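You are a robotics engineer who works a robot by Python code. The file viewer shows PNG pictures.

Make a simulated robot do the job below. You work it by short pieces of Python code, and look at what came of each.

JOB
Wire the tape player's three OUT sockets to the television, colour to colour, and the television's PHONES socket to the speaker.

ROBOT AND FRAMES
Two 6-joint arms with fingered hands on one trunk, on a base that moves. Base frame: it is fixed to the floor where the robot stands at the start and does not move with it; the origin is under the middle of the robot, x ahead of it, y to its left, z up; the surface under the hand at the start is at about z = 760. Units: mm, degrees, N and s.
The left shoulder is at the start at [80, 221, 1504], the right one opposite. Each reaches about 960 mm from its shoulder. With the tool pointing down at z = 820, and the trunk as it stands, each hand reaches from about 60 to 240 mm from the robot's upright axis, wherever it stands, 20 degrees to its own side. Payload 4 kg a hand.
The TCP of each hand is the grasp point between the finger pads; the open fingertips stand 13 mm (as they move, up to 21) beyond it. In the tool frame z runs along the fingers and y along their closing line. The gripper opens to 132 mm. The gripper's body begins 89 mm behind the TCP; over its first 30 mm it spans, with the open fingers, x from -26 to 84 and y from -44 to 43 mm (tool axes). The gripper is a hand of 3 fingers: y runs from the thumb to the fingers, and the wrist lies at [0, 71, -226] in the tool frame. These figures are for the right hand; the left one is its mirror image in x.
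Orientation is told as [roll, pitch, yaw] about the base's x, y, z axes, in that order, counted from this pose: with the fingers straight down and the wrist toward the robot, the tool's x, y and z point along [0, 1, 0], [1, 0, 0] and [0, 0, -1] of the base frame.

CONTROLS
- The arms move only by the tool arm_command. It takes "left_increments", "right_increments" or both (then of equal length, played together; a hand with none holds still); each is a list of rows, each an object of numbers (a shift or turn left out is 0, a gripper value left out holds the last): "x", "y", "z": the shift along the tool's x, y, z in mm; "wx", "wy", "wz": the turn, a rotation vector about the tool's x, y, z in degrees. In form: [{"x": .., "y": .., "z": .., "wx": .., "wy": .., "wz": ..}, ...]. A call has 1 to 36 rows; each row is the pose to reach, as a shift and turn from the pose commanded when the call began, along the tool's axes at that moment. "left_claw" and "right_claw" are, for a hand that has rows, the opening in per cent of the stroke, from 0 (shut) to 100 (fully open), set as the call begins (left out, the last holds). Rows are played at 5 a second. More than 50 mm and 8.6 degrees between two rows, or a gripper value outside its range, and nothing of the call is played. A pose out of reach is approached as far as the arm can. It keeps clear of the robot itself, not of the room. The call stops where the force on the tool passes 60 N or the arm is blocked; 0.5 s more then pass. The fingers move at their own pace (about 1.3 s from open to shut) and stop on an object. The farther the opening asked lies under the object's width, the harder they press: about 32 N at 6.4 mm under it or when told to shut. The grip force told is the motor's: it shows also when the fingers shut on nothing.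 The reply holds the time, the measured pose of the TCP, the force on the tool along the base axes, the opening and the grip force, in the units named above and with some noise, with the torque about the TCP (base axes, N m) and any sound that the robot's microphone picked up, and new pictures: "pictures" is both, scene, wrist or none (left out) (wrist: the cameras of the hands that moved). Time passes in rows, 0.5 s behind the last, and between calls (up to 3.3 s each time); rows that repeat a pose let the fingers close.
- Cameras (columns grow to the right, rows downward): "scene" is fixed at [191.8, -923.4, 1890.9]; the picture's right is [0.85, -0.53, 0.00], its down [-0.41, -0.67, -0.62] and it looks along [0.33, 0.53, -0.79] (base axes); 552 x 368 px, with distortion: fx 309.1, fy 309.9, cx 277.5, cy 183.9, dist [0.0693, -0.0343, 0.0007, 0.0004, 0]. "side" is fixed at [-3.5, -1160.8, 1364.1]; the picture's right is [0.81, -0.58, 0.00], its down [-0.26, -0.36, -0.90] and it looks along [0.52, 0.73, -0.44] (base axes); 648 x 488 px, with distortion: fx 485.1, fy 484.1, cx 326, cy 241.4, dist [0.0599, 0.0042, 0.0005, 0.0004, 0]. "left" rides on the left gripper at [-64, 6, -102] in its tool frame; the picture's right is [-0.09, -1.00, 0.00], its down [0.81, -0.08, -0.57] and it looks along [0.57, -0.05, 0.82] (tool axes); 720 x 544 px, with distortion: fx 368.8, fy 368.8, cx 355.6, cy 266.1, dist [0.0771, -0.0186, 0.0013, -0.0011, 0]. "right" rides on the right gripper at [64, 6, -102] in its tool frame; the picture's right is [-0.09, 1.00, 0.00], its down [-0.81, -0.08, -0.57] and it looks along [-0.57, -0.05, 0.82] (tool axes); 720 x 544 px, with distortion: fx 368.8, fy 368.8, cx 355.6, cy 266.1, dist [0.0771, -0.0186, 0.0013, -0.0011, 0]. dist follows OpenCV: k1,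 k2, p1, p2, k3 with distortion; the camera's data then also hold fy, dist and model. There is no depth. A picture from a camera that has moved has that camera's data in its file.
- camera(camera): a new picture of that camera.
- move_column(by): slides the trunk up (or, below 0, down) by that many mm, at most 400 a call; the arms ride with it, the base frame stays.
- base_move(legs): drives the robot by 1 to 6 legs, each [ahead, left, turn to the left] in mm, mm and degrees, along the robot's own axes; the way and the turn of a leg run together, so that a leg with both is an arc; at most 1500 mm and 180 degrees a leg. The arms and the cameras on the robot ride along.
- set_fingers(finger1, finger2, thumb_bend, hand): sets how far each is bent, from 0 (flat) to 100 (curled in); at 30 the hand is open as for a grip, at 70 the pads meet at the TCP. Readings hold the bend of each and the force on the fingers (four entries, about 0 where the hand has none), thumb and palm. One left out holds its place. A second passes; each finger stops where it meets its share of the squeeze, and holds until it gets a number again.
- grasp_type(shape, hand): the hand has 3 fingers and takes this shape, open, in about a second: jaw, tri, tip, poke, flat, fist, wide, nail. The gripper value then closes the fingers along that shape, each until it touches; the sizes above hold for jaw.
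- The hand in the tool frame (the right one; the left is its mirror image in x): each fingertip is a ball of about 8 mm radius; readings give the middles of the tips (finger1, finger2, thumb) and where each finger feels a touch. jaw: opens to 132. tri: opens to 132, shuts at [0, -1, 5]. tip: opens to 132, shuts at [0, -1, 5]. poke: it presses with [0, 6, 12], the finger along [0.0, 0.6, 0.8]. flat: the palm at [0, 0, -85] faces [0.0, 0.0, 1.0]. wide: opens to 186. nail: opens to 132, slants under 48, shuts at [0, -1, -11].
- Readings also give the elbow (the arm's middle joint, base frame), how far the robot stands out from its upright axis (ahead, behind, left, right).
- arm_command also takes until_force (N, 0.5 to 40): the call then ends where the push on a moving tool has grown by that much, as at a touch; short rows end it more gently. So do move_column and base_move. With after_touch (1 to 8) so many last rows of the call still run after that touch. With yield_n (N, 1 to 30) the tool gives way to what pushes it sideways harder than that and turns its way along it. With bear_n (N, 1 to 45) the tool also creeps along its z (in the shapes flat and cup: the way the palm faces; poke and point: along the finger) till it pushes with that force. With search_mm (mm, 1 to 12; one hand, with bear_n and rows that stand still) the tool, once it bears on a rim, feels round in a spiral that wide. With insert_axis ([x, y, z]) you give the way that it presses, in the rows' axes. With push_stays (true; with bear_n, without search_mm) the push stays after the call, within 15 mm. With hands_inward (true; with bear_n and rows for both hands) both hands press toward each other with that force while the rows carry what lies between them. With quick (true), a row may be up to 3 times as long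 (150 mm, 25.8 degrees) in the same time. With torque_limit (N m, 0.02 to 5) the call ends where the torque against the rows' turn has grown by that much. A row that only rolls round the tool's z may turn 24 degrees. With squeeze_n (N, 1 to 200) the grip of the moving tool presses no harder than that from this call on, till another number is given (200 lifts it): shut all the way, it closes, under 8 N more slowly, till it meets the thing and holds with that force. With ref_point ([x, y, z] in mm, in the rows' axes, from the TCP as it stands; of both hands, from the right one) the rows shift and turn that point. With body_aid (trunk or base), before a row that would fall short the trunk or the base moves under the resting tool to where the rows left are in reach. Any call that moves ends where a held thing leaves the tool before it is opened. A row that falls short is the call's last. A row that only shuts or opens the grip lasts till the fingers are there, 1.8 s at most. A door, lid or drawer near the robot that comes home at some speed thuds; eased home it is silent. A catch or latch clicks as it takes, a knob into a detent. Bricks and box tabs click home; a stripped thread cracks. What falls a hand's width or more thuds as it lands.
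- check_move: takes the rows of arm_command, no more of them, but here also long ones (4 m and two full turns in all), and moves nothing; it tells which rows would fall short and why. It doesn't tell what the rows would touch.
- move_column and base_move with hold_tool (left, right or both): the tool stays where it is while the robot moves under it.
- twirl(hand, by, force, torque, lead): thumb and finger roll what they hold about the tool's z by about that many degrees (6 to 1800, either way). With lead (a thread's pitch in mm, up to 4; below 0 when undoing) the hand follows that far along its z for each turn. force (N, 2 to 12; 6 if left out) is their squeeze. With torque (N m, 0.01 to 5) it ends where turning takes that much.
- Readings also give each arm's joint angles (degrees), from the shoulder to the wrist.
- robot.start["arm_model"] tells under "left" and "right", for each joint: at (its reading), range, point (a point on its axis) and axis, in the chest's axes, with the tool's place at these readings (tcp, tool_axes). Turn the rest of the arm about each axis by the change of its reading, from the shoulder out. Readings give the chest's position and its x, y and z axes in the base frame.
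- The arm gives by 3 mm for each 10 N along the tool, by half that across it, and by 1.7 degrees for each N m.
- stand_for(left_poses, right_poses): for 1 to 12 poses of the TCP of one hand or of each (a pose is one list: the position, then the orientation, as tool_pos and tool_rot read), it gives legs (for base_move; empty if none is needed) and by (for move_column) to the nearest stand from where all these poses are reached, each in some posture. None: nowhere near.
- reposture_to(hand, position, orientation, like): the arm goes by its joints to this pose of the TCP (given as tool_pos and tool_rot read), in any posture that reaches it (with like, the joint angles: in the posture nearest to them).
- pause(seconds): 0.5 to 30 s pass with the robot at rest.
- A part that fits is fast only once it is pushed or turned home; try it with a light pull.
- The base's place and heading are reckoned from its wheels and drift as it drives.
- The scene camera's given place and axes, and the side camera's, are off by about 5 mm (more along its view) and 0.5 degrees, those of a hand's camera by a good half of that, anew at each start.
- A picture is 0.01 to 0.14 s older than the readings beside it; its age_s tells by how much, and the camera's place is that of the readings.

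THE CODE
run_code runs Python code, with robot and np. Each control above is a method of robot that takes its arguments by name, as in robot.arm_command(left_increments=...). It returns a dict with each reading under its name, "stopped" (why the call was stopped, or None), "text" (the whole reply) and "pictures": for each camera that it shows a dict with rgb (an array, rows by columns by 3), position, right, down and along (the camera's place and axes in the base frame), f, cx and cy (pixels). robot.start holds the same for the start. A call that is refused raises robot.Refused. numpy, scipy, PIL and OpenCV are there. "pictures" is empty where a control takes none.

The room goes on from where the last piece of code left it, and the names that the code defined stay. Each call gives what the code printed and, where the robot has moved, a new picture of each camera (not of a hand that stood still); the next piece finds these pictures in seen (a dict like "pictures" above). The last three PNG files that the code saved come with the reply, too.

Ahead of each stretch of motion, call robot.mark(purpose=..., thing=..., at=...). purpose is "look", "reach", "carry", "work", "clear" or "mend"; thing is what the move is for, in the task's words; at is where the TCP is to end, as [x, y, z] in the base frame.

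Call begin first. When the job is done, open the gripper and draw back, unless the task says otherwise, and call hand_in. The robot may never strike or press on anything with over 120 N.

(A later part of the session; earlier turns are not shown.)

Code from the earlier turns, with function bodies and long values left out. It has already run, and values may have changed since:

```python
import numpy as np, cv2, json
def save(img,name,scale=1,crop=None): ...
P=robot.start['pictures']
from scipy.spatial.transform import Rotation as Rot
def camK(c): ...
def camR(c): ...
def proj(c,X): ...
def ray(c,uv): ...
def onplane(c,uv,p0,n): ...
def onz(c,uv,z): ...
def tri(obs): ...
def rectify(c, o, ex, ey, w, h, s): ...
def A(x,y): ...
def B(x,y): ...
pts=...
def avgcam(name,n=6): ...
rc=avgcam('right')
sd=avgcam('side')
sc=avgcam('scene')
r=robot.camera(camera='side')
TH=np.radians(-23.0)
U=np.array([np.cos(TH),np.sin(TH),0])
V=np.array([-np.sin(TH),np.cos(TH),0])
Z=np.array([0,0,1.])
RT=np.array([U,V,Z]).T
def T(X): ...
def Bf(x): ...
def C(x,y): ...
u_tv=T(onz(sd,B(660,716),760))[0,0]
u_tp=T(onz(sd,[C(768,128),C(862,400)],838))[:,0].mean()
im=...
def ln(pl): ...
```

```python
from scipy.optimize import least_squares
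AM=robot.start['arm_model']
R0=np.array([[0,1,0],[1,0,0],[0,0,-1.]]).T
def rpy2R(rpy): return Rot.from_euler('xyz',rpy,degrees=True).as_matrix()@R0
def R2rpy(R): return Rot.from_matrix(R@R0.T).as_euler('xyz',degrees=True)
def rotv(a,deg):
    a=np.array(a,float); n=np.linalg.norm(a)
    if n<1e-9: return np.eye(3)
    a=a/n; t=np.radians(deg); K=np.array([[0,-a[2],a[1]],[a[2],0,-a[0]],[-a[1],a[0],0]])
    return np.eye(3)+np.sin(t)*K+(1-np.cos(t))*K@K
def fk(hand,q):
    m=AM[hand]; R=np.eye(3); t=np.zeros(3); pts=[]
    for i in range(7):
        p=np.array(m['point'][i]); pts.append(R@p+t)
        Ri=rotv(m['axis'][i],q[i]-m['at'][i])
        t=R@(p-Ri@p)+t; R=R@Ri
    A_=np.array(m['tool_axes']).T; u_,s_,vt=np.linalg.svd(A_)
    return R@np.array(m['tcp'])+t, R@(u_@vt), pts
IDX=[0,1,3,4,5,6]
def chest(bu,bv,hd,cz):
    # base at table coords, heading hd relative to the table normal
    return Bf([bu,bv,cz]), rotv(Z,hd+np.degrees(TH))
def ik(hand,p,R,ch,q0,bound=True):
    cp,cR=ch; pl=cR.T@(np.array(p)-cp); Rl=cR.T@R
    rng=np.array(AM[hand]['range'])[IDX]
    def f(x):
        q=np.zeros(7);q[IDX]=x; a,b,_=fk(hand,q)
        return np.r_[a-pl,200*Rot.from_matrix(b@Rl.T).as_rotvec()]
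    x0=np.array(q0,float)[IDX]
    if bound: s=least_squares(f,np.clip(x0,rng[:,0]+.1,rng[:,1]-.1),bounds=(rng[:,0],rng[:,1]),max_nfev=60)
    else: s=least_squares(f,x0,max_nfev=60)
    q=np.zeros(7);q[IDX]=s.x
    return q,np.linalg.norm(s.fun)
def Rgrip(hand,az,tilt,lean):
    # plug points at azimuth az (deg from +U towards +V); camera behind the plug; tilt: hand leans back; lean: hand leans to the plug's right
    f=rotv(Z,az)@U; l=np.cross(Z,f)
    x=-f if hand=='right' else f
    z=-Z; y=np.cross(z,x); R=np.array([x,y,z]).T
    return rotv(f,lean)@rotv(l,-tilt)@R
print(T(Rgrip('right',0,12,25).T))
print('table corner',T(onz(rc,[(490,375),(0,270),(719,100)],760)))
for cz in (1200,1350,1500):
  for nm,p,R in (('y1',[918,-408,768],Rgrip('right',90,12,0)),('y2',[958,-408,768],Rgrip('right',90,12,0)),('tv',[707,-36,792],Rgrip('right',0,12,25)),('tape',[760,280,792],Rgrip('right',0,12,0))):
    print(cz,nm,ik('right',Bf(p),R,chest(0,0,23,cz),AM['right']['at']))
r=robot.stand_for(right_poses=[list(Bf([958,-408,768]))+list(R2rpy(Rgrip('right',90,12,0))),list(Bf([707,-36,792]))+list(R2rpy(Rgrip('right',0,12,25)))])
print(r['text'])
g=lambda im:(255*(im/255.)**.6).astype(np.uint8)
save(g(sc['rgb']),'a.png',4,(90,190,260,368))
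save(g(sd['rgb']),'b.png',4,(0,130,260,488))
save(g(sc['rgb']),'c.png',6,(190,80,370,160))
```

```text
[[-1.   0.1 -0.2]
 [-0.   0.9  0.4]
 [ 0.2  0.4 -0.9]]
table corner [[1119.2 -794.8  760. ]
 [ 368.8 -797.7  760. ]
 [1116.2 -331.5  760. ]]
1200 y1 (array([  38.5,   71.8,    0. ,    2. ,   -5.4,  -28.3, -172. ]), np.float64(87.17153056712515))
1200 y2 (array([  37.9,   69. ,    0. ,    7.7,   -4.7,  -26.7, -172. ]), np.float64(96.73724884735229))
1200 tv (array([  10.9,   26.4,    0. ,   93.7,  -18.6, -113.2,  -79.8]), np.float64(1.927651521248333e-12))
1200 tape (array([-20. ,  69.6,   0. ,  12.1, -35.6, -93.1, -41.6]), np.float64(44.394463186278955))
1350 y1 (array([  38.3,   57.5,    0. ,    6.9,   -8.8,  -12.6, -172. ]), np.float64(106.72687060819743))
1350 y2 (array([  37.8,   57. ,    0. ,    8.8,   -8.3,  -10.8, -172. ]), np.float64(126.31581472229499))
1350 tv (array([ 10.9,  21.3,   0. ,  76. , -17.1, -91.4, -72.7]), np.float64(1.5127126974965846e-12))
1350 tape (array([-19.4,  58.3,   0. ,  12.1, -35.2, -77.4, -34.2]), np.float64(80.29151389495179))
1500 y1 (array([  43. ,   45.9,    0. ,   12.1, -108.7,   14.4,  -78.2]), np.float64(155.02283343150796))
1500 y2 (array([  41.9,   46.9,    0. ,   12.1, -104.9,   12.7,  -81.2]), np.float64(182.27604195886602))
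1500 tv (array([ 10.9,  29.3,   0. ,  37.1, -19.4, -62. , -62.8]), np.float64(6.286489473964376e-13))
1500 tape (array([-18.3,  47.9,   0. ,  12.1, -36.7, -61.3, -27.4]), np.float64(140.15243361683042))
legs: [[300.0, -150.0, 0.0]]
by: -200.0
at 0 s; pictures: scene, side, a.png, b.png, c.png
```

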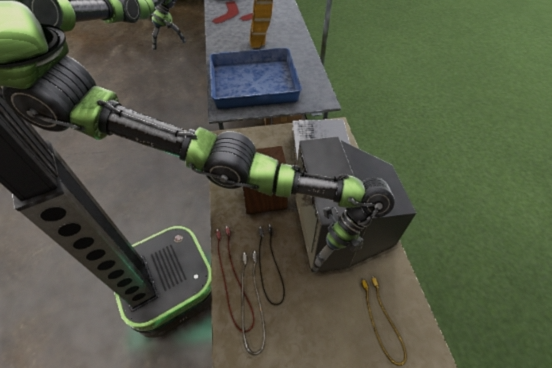

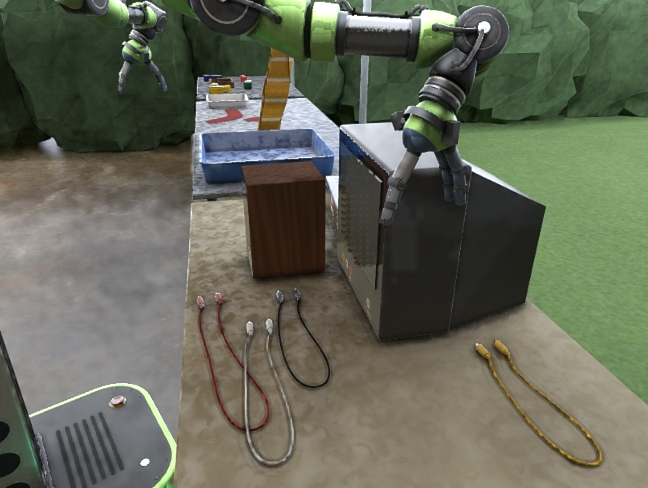

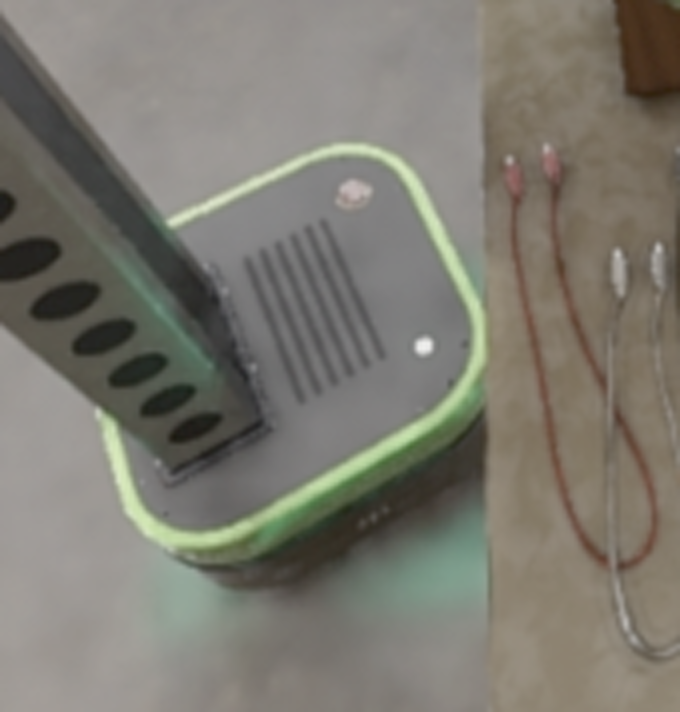

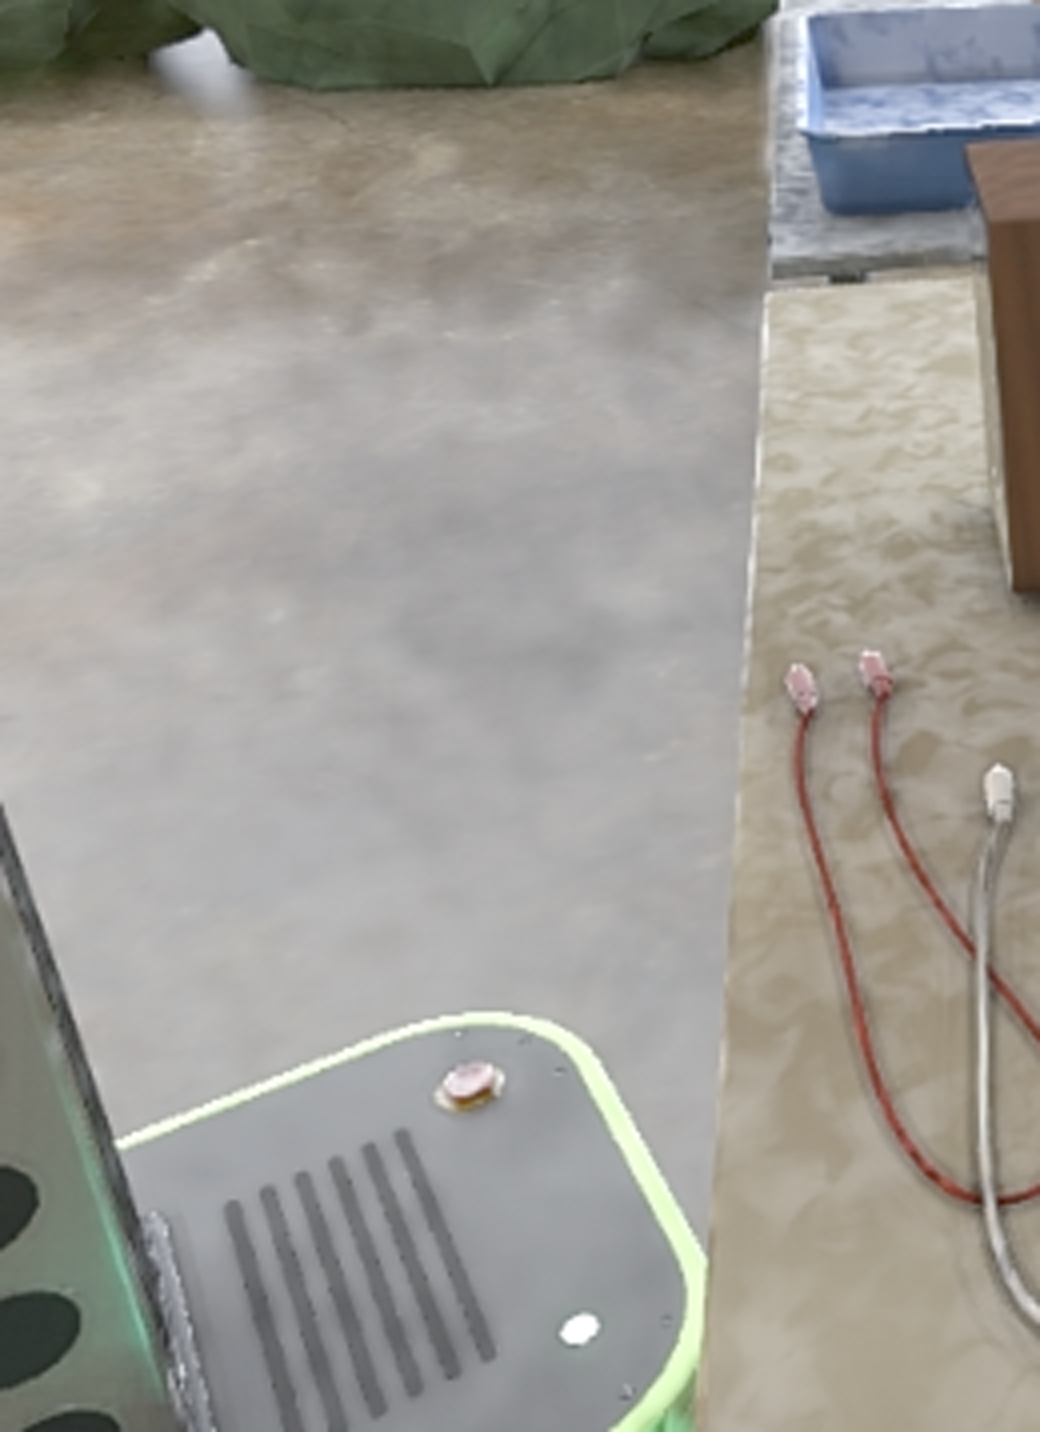

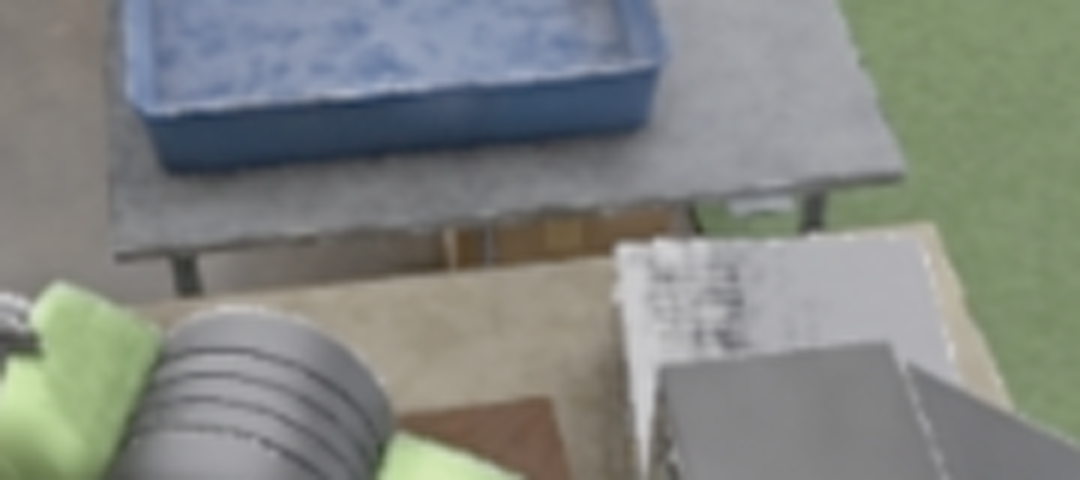

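```python
import time
BOX={'tv':([727,-332,760],[1110,22,1106]),'spk':([502,-37,760],[686,116,996]),'tape':([770,100,760],[1050,455,840]),'table':([360,-800,700],[1120,520,760])}
def boxd(X,b):
    lo,hi=np.array(b[0]),np.array(b[1]); d=np.maximum(lo-X,X-hi)
    return np.linalg.norm(np.maximum(d,0),axis=-1)+np.minimum(d.max(-1),0)
def spheres(hand,q,ch):
    p,R,pts=fk(hand,q); cp,cR=ch
    w=lambda x:T(cR@x+cp)
    sh,el,wr=w(pts[1]),w(pts[3]),w(pts[5]); p=w(p); R=RT.T@cR@R
    S=[]
    for t in np.linspace(0,1,6): S.append((sh+(el-sh)*t,75,'upper'))
    for t in np.linspace(0.15,.85,6): S.append((el+(wr-el)*t,60 if t<.4 else 45,'fore'))
    S.append((wr,55,'wrist'))
    s=1 if hand=='right' else -1
    for loc,r,n in (([0,35,-183],42,'cuff'),([0,0,-140],42,'neck'),([0,18,-105],28,'body'),([0,-18,-105],28,'body'),([s*64,6,-104],22,'cam')):
        S.append((p+R@np.array(loc),r,n))
    return S
def clear(hand,q,ch):
    S=spheres(hand,q,ch); X=np.array([s[0] for s in S]); r=np.array([s[1] for s in S])
    best=(1e9,)
    for k,b in BOX.items():
        d=boxd(X,b)-r; i=d.argmin()
        if d[i]<best[0]: best=(round(float(d[i]),1),k,S[i][2])
    return best
# closed-form style IK: position of wrist first, then wrist angles
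def wristinfo(hand):
    m=AM[hand]; p,R,pts=fk(hand,m['at'])
    # wrist centre = intersection of axes 5 and 7
    A_=np.zeros((3,3));b=np.zeros(3)
    for i in (4,5,6):
        a=np.array(m['axis'][i]);a/=np.linalg.norm(a);M=np.eye(3)-np.outer(a,a);A_+=M;b+=M@np.array(m['point'][i])
    wc=np.linalg.solve(A_,b); return wc,R.T@(wc-p)
for h in ('left','right'): print(wristinfo(h), fk(h,[0,0,0,0,0,0,0])[2], fk(h,[0]*7)[1].round(2).tolist())
```

```text
(array([ 591.2,  681.9, -190.8]), array([   0. ,   70.6, -225.7])) [array([ 74.6, 220.9, 104. ]), array([ 75. , 220.9,   0.4]), array([  75.4,  220.9, -112.1]), array([ 114.1,  220.8, -374.4]), array([  76.6,  220.8, -484. ]), array([  77.3,  220.8, -716.5]), array([  77.5,  220.9, -786.5])] [[-0.0, 0.76, 0.65], [1.0, 0.0, 0.0], [-0.0, 0.65, -0.76]]
(array([ 591.1, -681.8, -189.7]), array([  -0.1,   70.6, -225.7])) [array([  74.6, -220.8,  104. ]), array([  75. , -220.8,    0.4]), array([  75.3, -220.8, -112.1]), array([ 114.2, -220.7, -374.4]), array([  76.5, -220.8, -484. ]), array([  77.4, -220.7, -716.6]), array([  77.5, -220.8, -786.6])] [[0.0, 0.76, 0.65], [1.0, -0.0, 0.0], [0.0, 0.65, -0.76]]
at 0 s; pictures: none, as the robot has not moved
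```

```python
Z0={}
for h in ('left','right'):
    p,R,pts=fk(h,[0]*7); Z0[h]=(R,pts)
WR=np.array([0,70.6,-225.7])
L1=np.hypot(39.1,374.8);A1=np.arctan2(39.1,374.8);L2=np.hypot(36.8,342.1);A2=np.arctan2(-36.8,342.1)
def Ry(a): return rotv([0,1,0],a)
def Rz(a): return rotv([0,0,1],a)
def ikc(hand,p,R,ch):
    # both wrist solutions; mirrored for right
    cp,cR=ch; pl=cR.T@(np.array(p)-cp); Rl=cR.T@R
    w=pl+Rl@WR; s=1 if hand=='left' else -1
    d=w-np.array([75,s*220.85,0.4]); az=np.degrees(np.arctan2(d[1],d[0])); r=np.hypot(d[0],d[1]); D=np.hypot(r,d[2])
    c=(D*D-L1*L1-L2*L2)/(2*L1*L2)
    if abs(c)>1: return [],D
    e=np.arccos(c); g=np.arctan2(r,-d[2]); a1=g-np.arctan2(L2*np.sin(e),L1+L2*np.cos(e))
    q2=np.degrees(a1-A1); q4=np.degrees(e+A1-A2)
    Rf=Rz(az)@Ry(-(q2+q4))
    M=Rf.T@Rl@Z0[hand][0].T
    a,b,c=Rot.from_matrix(M).as_euler('ZYZ',degrees=True)
    out=[]
    for (a_,b_,c_) in ((a,b,c),(a+180,-b,c+180)):
        wrap=lambda x:(x+180)%360-180
        out.append(np.array([s*az,q2,0,q4,wrap(s*a_),-b_,wrap(s*c_)]))
    return out,D
import warnings; warnings.filterwarnings('ignore')
for h in ('left','right'):
    p,R,_=fk(h,AM[h]['at']); print(ikc(h,p,R,(np.zeros(3),np.eye(3))),AM[h]['at'])
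def margin(hand,q):
    rng=np.array(AM[hand]['range'])[IDX]; x=q[IDX]
    return min((x-rng[:,0]).min(),(rng[:,1]-x).min())
def ext(h):
    a=np.radians(h); return 160*abs(np.cos(a))+135*abs(np.sin(a))+90
```

```text
([array([  41.8,   63.7,    0. ,   22.4,  -28.1, -115.2,  -47.2]), array([ 41.8,  63.7,   0. ,  22.4, 151.9, 115.2, 132.8])], np.float64(718.0156494120383)) [41.8, 63.69, 0.0, 22.48, -28.18, -115.23, -47.29]
([array([  41.8,   63.4,    0. ,   23.1,  -28.2, -115.6,  -47.5]), array([ 41.8,  63.4,   0. ,  23.1, 151.8, 115.6, 132.5])], np.float64(717.5644939602589)) [41.8, 63.48, 0.0, 23.1, -28.26, -115.56, -47.52]
at 0 s; pictures: none, as the robot has not moved
```

```python
def evalpose(hand,p,R,ch,br=None):
    sols,D=ikc(hand,Bf(p),R,ch)
    if not sols or D>708: return None
    if br is not None: sols=[sols[br]]
    q=max(sols,key=lambda q:margin(hand,q))
    return q,min(margin(hand,q),abs(q[5])),D
poses=[([918,-413,770],Rgrip('right',90,10,0)),([958,-413,770],Rgrip('right',90,10,0)),([958,-413,860],Rgrip('right',90,10,0)),([705,-36,792],Rgrip('right',0,12,25))]
res=[]
for h in range(-10,91,11):
    for v0 in range(-900,0,50):
        for cz in range(1100,1500,50):
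            for u0 in (345-ext(h),):
                ch=chest(u0,v0,h,cz); e=[evalpose('right',p,R,ch,0) for p,R in poses]
                if any(x is None for x in e): continue
                res.append((min(x[1] for x in e),h,u0,v0,cz,[x[0] for x in e],[round(x[2]) for x in e]))
res.sort(key=lambda x:-x[0])
for r in res[:12]: print(r[:5],r[5][1],r[5][3],r[6])
print(len(res))
for hh in sorted(set(r[1] for r in res)):
    r=[x for x in res if x[1]==hh][0]; print(r[:5],r[5][1],r[5][3],r[6])
```

```text
(np.float64(13.707823804180407), 89, np.float64(117.2281761239218), -700, 1300) [  71.1   32.     0.    62.3   -5.1  -53.4 -156.9] [ 28.5  49.2   0.   36.4 -15.8 -94.7 -23. ] [620, 653, 616, 705]
(np.float64(12.221892926065067), 78, np.float64(89.68420337009474), -650, 1250) [  61.3   35.2    0.    65.2   -3.9  -59.4 -158.9] [  19.1   48.6    0.    45.8  -16.4 -102.8  -27.1] [610, 645, 615, 690]
(np.float64(11.36016666501618), 67, np.float64(68.21486422563675), -600, 1250) [  51.3   38.8    0.    58.9   -3.2  -56.6 -159.9] [   9.9   50.5    0.    42.3  -16.5 -100.7  -28.3] [627, 662, 632, 696]
(np.float64(10.926139752427304), 89, np.float64(117.2281761239218), -700, 1250) [  71.1   32.4    0.    70.    -4.7  -61.4 -157.8] [  28.5   47.7    0.    47.6  -16.2 -104.1  -25.7] [597, 631, 600, 687]
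(np.float64(10.422979082806819), 56, np.float64(53.609063149749886), -550, 1250) [  41.4   43.3    0.    50.9   -2.5  -53.  -160.9] [  0.8  52.9   0.   37.7 -16.7 -98.  -29.5] [645, 680, 651, 703]
(np.float64(9.635813420972397), 78, np.float64(89.68420337009474), -300, 1350) [ 95.6  37.8   0.   43.8  26.  -47.3 154.2] [  46.4    2.3    0.   101.2  -18.7 -103.2  -56.2] [661, 694, 652, 514]
(np.float64(9.097210482272715), 45, np.float64(46.4034995499685), -500, 1200) [  31.6   48.3    0.    49.9   -1.4  -57.  -162.6] [  -8.2   54.5    0.    42.9  -17.3 -104.   -33.5] [645, 682, 660, 695]
(np.float64(8.836883494947415), 89, np.float64(117.2281761239218), -650, 1350) [  76.    30.3    0.    56.8   -1.3  -45.9 -162.8] [ 30.8  38.9   0.   46.9 -16.1 -94.3 -25.3] [634, 667, 623, 688]
(np.float64(8.711167603729237), 56, np.float64(53.609063149749886), -550, 1200) [  41.4   43.7    0.    58.5   -2.3  -61.  -161.3] [   0.8   52.5    0.    46.7  -17.2 -106.3  -32.1] [626, 663, 640, 688]
(np.float64(8.690674548828213), 89, np.float64(117.2281761239218), -650, 1300) [  76.    29.5    0.    66.5   -1.1  -54.8 -163. ] [  30.8   37.8    0.    57.4  -16.5 -103.2  -28. ] [608, 641, 603, 665]
(np.float64(8.391366177545493), 78, np.float64(89.68420337009474), -700, 1150) [  56.7   41.4    0.    71.1   -6.7  -71.8 -155.3] [  17.    62.5    0.    35.3  -16.3 -106.6  -26. ] [592, 628, 611, 706]
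(np.float64(7.721182298431046), 78, np.float64(89.68420337009474), -600, 1350) [  66.    33.9    0.    50.6   -0.4  -43.4 -164.2] [ 21.6  40.1   0.   44.8 -16.4 -92.9 -26.7] [648, 681, 638, 692]
326
(np.float64(-4.545398506216742), 12, np.float64(70.42830562219359), -300, 1100) [   8.    64.8    0.    34.1    5.9  -58.1 -173.7] [ -30.9   51.6    0.    65.5  -20.5 -119.5  -50.4] [668, 708, 700, 644]
(np.float64(5.537356691748101), 23, np.float64(54.97052110155761), -400, 1150) [  12.8   59.9    0.    35.5    1.2  -54.3 -166.5] [ -25.6   57.2    0.    45.9  -18.2 -108.1  -39.8] [668, 706, 691, 690]
(np.float64(7.662989519613603), 34, np.float64(46.862946422642494), -450, 1200) [  22.    53.9    0.    39.1   -0.3  -51.8 -164.3] [ -17.    55.9    0.    40.1  -17.4 -102.   -35.2] [664, 701, 680, 700]
(np.float64(9.097210482272715), 45, np.float64(46.4034995499685), -500, 1200) [  31.6   48.3    0.    49.9   -1.4  -57.  -162.6] [  -8.2   54.5    0.    42.9  -17.3 -104.   -33.5] [645, 682, 660, 695]
(np.float64(10.422979082806819), 56, np.float64(53.609063149749886), -550, 1250) [  41.4   43.3    0.    50.9   -2.5  -53.  -160.9] [  0.8  52.9   0.   37.7 -16.7 -98.  -29.5] [645, 680, 651, 703]
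(np.float64(11.36016666501618), 67, np.float64(68.21486422563675), -600, 1250) [  51.3   38.8    0.    58.9   -3.2  -56.6 -159.9] [   9.9   50.5    0.    42.3  -16.5 -100.7  -28.3] [627, 662, 632, 696]
(np.float64(12.221892926065067), 78, np.float64(89.68420337009474), -650, 1250) [  61.3   35.2    0.    65.2   -3.9  -59.4 -158.9] [  19.1   48.6    0.    45.8  -16.4 -102.8  -27.1] [610, 645, 615, 690]
(np.float64(13.707823804180407), 89, np.float64(117.2281761239218), -700, 1300) [  71.1   32.     0.    62.3   -5.1  -53.4 -156.9] [ 28.5  49.2   0.   36.4 -15.8 -94.7 -23. ] [620, 653, 616, 705]
at 0 s; pictures: none, as the robot has not moved
```

```python
print(tri([(sc,(178.0,238.0)),(sd,(117,400.6))]),tri([(sc,(195.6,276.2)),(sd,(144.5,461.8))]))
Aa=lambda x,y:(90+(x+.5)/4-.5,190+(y+.5)/4-.5)
ol=[Aa(*p) for p in [(170,215),(270,166),(345,143),(395,158),(420,190),(470,280),(487,330),(475,380),(440,415),(250,535),(200,548),(150,535),(120,500),(100,430)]]
hb=tri([(sc,(195.6,276.2)),(sd,(144.5,461.8))])[0][2]
print(onz(sc,ol,hb))
im=cv2.resize(g(sc['rgb']),None,fx=2,fy=2,interpolation=cv2.INTER_CUBIC)
for (u0,v0,h) in ((0,0,23),(53,-520,56)):
    cp,cR=chest(u0,v0,h,0)
    for z,col in ((0,(255,0,0)),(hb,(255,255,0))):
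        X=np.array([cp+cR@np.array([x,y,z]) for x,y in ((250,225),(250,-225),(-250,-225),(-250,225))])
        cv2.polylines(im,[(proj(sc,X)*2).astype(np.int32)],True,col,1)
save(im,'a.png')
save(g(rc['rgb']),'b.png',1.6)
```

```text
(array([151.5, 151. , 238.6]), [9.04, 9.04]) (array([ 151.2, -121.2,  236.1]), [8.42, 8.42])
[[ -76.5  257.2  236.1]
 [  71.1  259.7  236.1]
 [ 179.6  238.3  236.1]
 [ 234.1  173.3  236.1]
 [ 245.2  102.3  236.1]
 [ 250.7  -69.   236.1]
 [ 241.1 -149.2  236.1]
 [ 199.3 -204.5  236.1]
 [ 141.7 -222.7  236.1]
 [-112.4 -233.9  236.1]
 [-168.3 -215.7  236.1]
 [-215.6 -167.8  236.1]
 [-236.2 -106.3  236.1]
 [-236.3   -4.5  236.1]]
at 0 s; pictures: a.png, b.png
```

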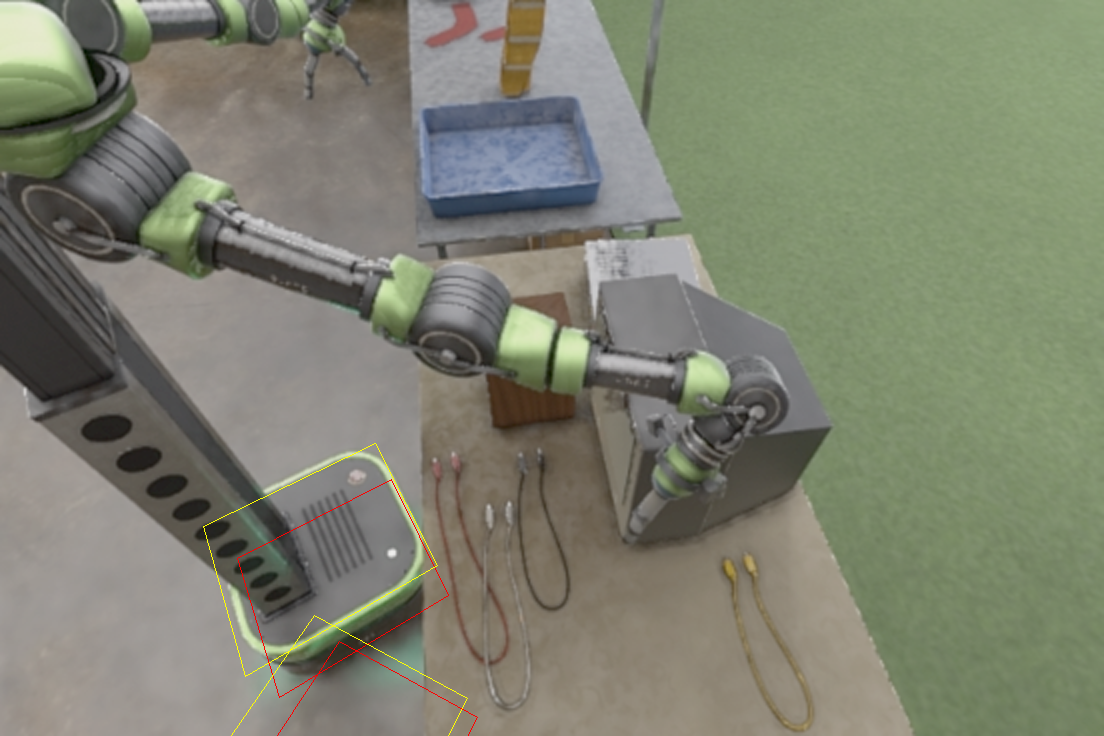

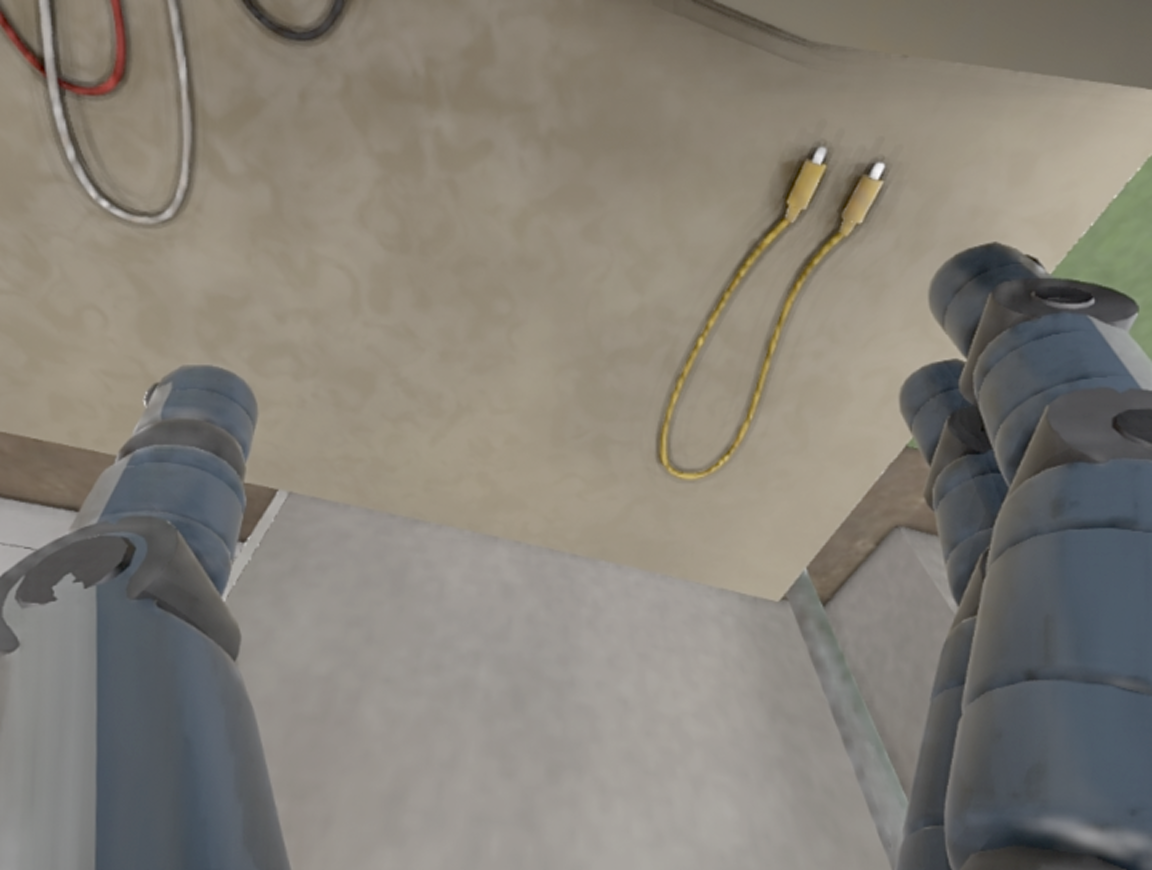

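```python
for p in [(0,432),(115,455),(0,497),(80,508),(285,492),(228,598),(805,572),(825,603),(905,830),(900,527),(905,447),(0,545)]:
    q=(p[0]/1.6,p[1]/1.6); print(p,T(onz(rc,q,0))[0],T(onz(rc,q,400))[0],T(onz(rc,q,700))[0])
print(T(onz(sc,[(0,367),(100,367),(200,367)],0)))
save(g(rc['rgb']),'b.png',5,(0,250,220,544))
```

```text
(0, 432) [ -280.1 -1578.6     0. ] [   61.4 -1167.6   400. ] [ 317.5 -859.3  700. ]
(115, 455) [  -44.7 -1576.7     0. ] [  217.5 -1166.3   400. ] [ 414.1 -858.5  700. ]
(0, 497) [ -318.8 -1804.1     0. ] [   35.8 -1317.    400. ] [ 301.7 -951.8  700. ]
(80, 508) [ -142.5 -1790.3     0. ] [  152.6 -1307.9   400. ] [ 373.9 -946.1  700. ]
(285, 492) [  344.3 -1583.1     0. ] [  475.3 -1170.6   400. ] [ 573.6 -861.2  700. ]
(228, 598) [  210.8 -2062.8     0. ] [  386.8 -1488.5   400. ] [  518.8 -1057.8   700. ]
(805, 572) [ 1803.1 -1440.2     0. ] [ 1442.3 -1075.8   400. ] [1171.7 -802.5  700. ]
(825, 603) [ 1929.7 -1542.8    -0. ] [ 1526.2 -1143.9   400. ] [1223.6 -844.6  700. ]
(905, 830) [ 3033.9 -2749.1     0. ] [ 2258.2 -1943.5   400. ] [ 1676.4 -1339.3   700. ]
(900, 527) [ 1948.5 -1198.7     0. ] [1538.7 -915.7  400. ] [1231.3 -703.5  700. ]
(905, 447) [1796. -961.    0.] [1437.6 -758.2  400. ] [1168.8 -606.1  700. ]
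(0, 545) [ -350.6 -1994.3     0. ] [   14.6 -1443.2   400. ] [  288.6 -1029.8   700. ]
[[-844.1 -274.8    0. ]
 [-333.7 -357.5    0. ]
 [ 177.8 -443.3    0. ]]
at 0 s; pictures: b.png
```

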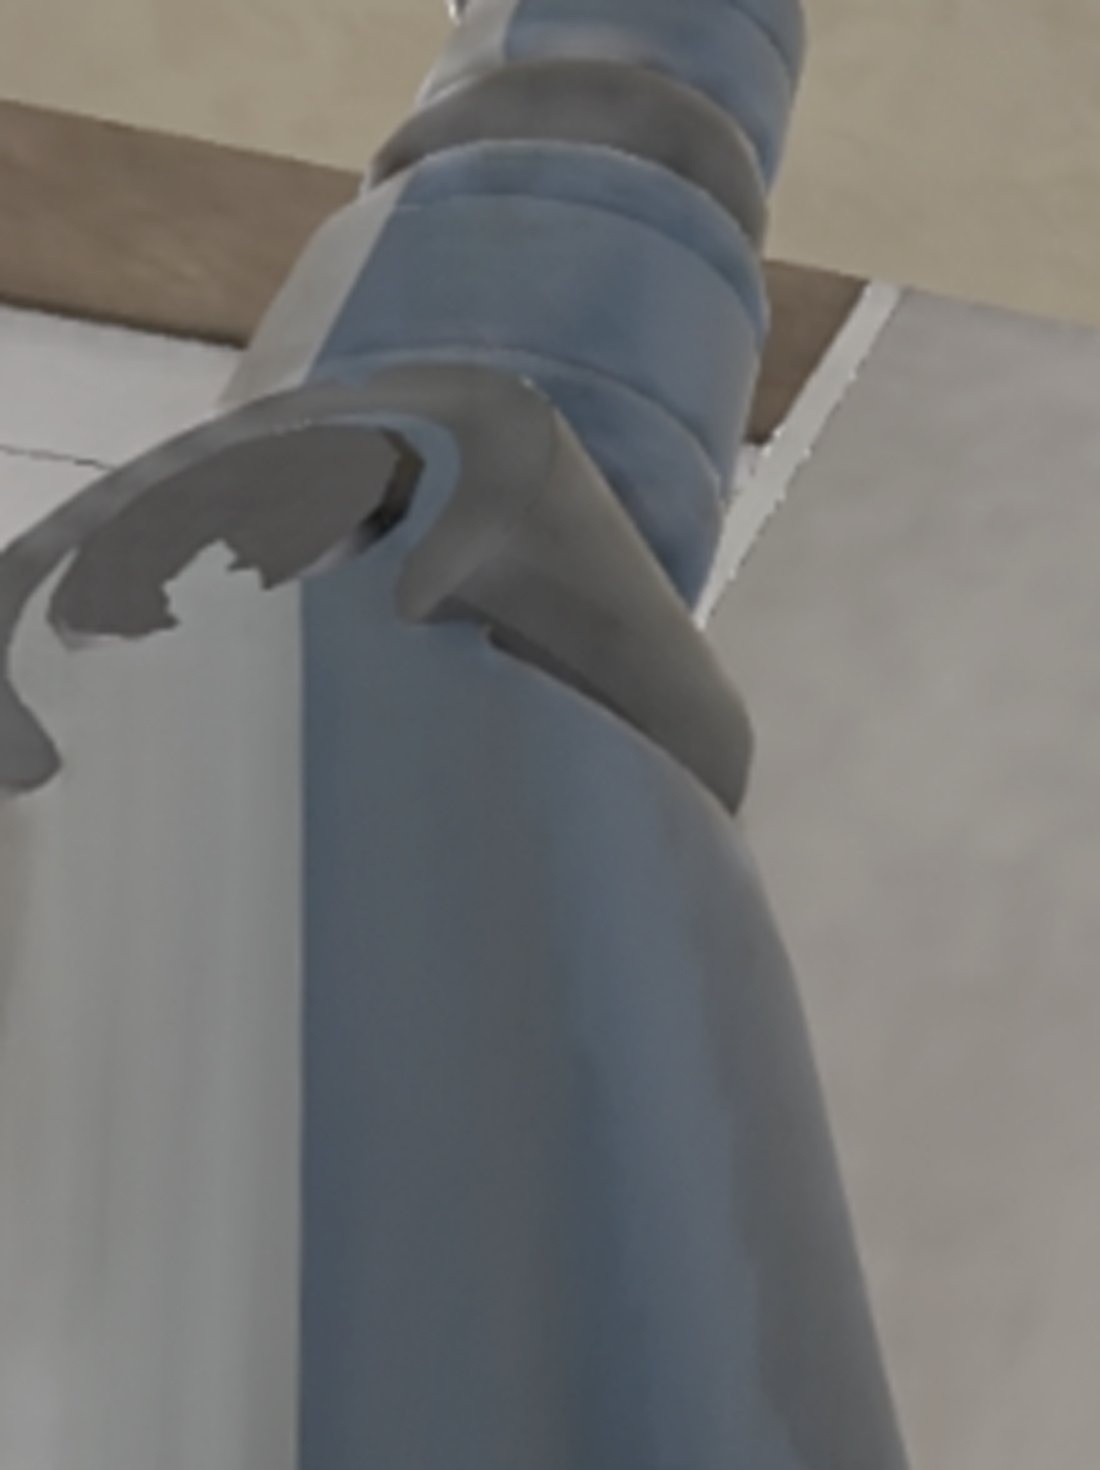

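```python
from scipy.spatial.transform import Slerp
from scipy.interpolate import CubicSpline, PchipInterpolator
S={'r':robot.start}
def upd(r): S['r']=r; return r
def pose(hand,r=None):
    r=r or S['r']; return np.array(r[hand+'_tool_pos'],float),rpy2R(r[hand+'_tool_rot'])
def chnow():
    r=S['r']; A_=np.array(r['chest axes']).T; u_,s_,vt=np.linalg.svd(A_); return np.array(r['chest position']),u_@vt
def show(hand,r=None):
    r=r or S['r']; p,R=pose(hand,r)
    print('t',r['clock'],'stop:',r['stopped'],'| T pos',T(p),'F(T)',T(r[hand+'_force']),'M',np.round(T(r[hand+'_moment']),2).tolist(),'open',r[hand+'_opening'],'grip',r[hand+'_finger_force'])
    print('   q',r[hand+'_joint angles'],'tips',r[hand+'_fingertips'],'ff',r[hand+'_finger forces'],'bend',r[hand+'_bend'])
    known=('clock','left_','right_','trunk','robot x','stands','chest')
    for l in r['text'].split('\n'):
        if not l.startswith(known) or 'touch' in l or 'mean' in l: print('   >',l)
def drive(u0,v0,h,**k):
    x,y,hd=S['r']['robot x, y, heading']; tgt=Bf([u0,v0,0]); dth=h+np.degrees(TH)-hd
    d=rotv(Z,-hd)@(tgt-np.array([x,y,0])); a=np.radians(dth)/2
    d=rotv(Z,-dth/2)@d*(a/np.sin(a) if abs(a)>1e-6 else 1)
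    print('leg',d[:2],dth)
    return upd(robot.base_move(legs=[[float(d[0]),float(d[1]),float(dth)]],**k))
robot.mark(purpose='reach',thing='yellow lead, first plug',at=[float(a) for a in Bf([918,-413,775])])
r=drive(48,-520,56); print(r['text'])
print(T(list(r['robot x, y, heading'][:2])+[0]),T(r['right_tool_pos']),T(r['left_tool_pos']))
```

```text
leg [-299.8 -436.6] 33.0
clock: 3.7
left_tool_pos: [-86.8, 354.9, 1082.2]
left_tool_rot: [0.0, 0.1, 33.2]
left_force: [-0.7, 0.5, -1.0]
left_moment: [-0.03, 0.0, -0.01]
left_opening: 131.8
left_finger_force: 0.0
left_shape: jaw
left_bend: [30.0, 30.0, 30.0]
left_finger forces: [0.1, 0.0, 0.0, 0.0, 0.1, 0.0]
left_fingertips: [[-11.9, 74.0, 5.7], [12.0, 74.6, 4.8], [0.2, -74.6, 3.5]]
left_joint angles: [41.8, 64.0, 0.0, 21.8, -28.1, -115.0, -47.1]
left_elbow: [-117.3, 66.9, 1373.4]
right_tool_pos: [657.9, -787.9, 1083.1]
right_tool_rot: [0.1, 0.1, 33.1]
right_force: [0.2, 0.5, -0.5]
right_moment: [0.01, 0.02, 0.01]
right_opening: 132.0
right_finger_force: 0.0
right_shape: jaw
right_bend: [30.0, 30.0, 30.0]
right_finger forces: [0.1, 0.0, 0.1, 0.0, 0.0, 0.0]
right_fingertips: [[12.0, 74.7, 5.2], [-12.4, 73.5, 4.7], [-0.4, -75.3, 4.6]]
right_joint angles: [41.8, 63.7, 0.0, 22.5, -28.2, -115.3, -47.4]
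right_elbow: [378.8, -698.1, 1373.7]
trunk travel left (down, up): [-756.0, 84.0]
robot x, y, heading: [-155.3, -502.5, 33.2]
stands out: [667.0, 290.0, 737.0, 739.0]
chest position: [-152.6, -502.6, 1503.9]
chest axes: [[0.8375, 0.5464, -0.0029], [-0.5464, 0.8375, 0.0007], [0.0028, 0.001, 1.0]]
[  53.4 -523.2    0. ] [ 913.5 -468.2 1083.1] [-218.6  292.8 1082.2]
at 4 s; pictures: scene, right, left, side
```

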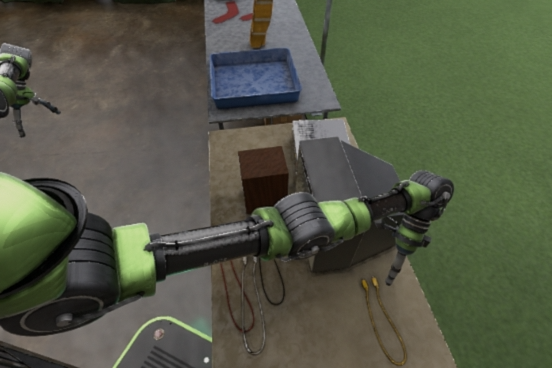

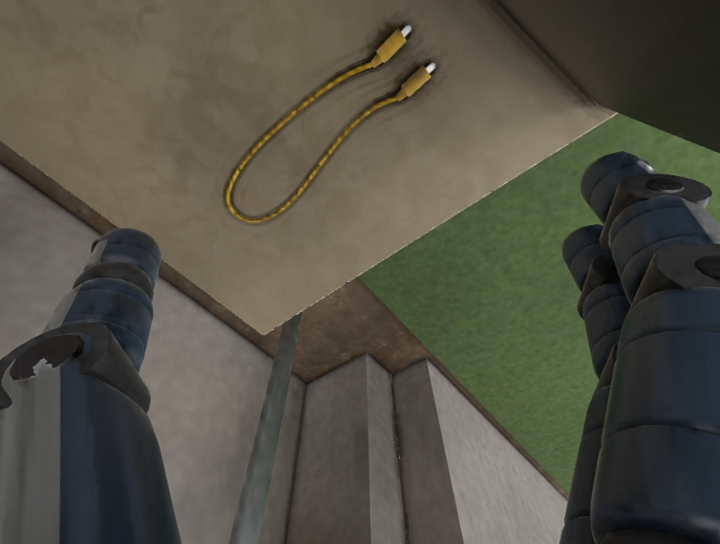

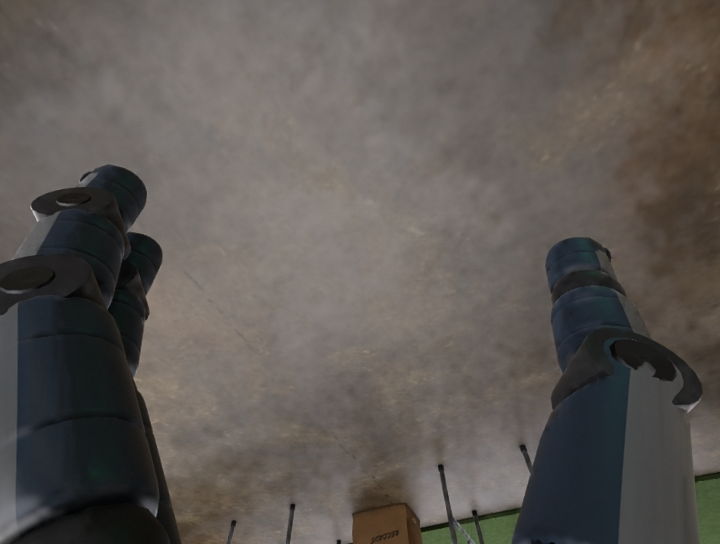

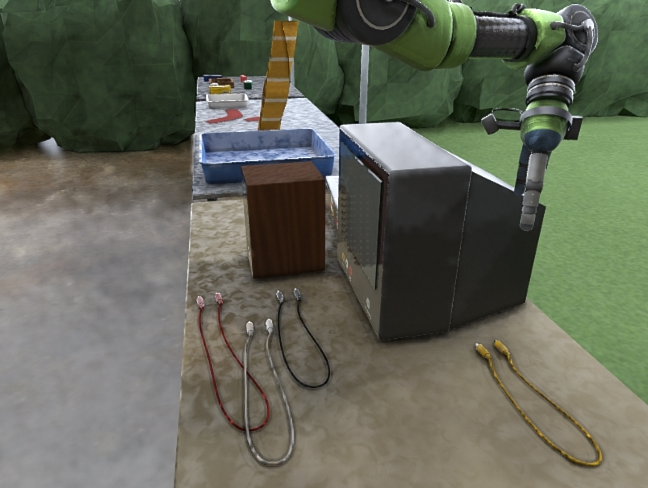

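```python
sd2=avgcam('side'); sc2=avgcam('scene'); rc2=avgcam('right')
p,R=pose('right')
im=rectify(sd2,p+R@np.array([130,0,-300]),-R[:,0],R[:,2],260,330,4)
im=g(im)
for x in range(-120,130,20):
    cv2.line(im,((130-x)*4,0),((130-x)*4,1400),(255,255,0),1); cv2.putText(im,str(x),((130-x)*4,15),0,.5,(255,0,0))
for z in range(-280,30,40):
    cv2.line(im,(0,(z+300)*4),(1100,(z+300)*4),(255,255,0),1); cv2.putText(im,str(z),(2,(z+300)*4),0,.5,(255,0,0))
save(im,'a.png')
save(g(sc2['rgb']),'b.png',6,(220,105,400,290))
im=rectify(rc2,Bf([1000,-350,767]),-V,-U,100,100,10); save(im,'c.png')
```

```text
at 4 s; pictures: a.png, b.png, c.png
```

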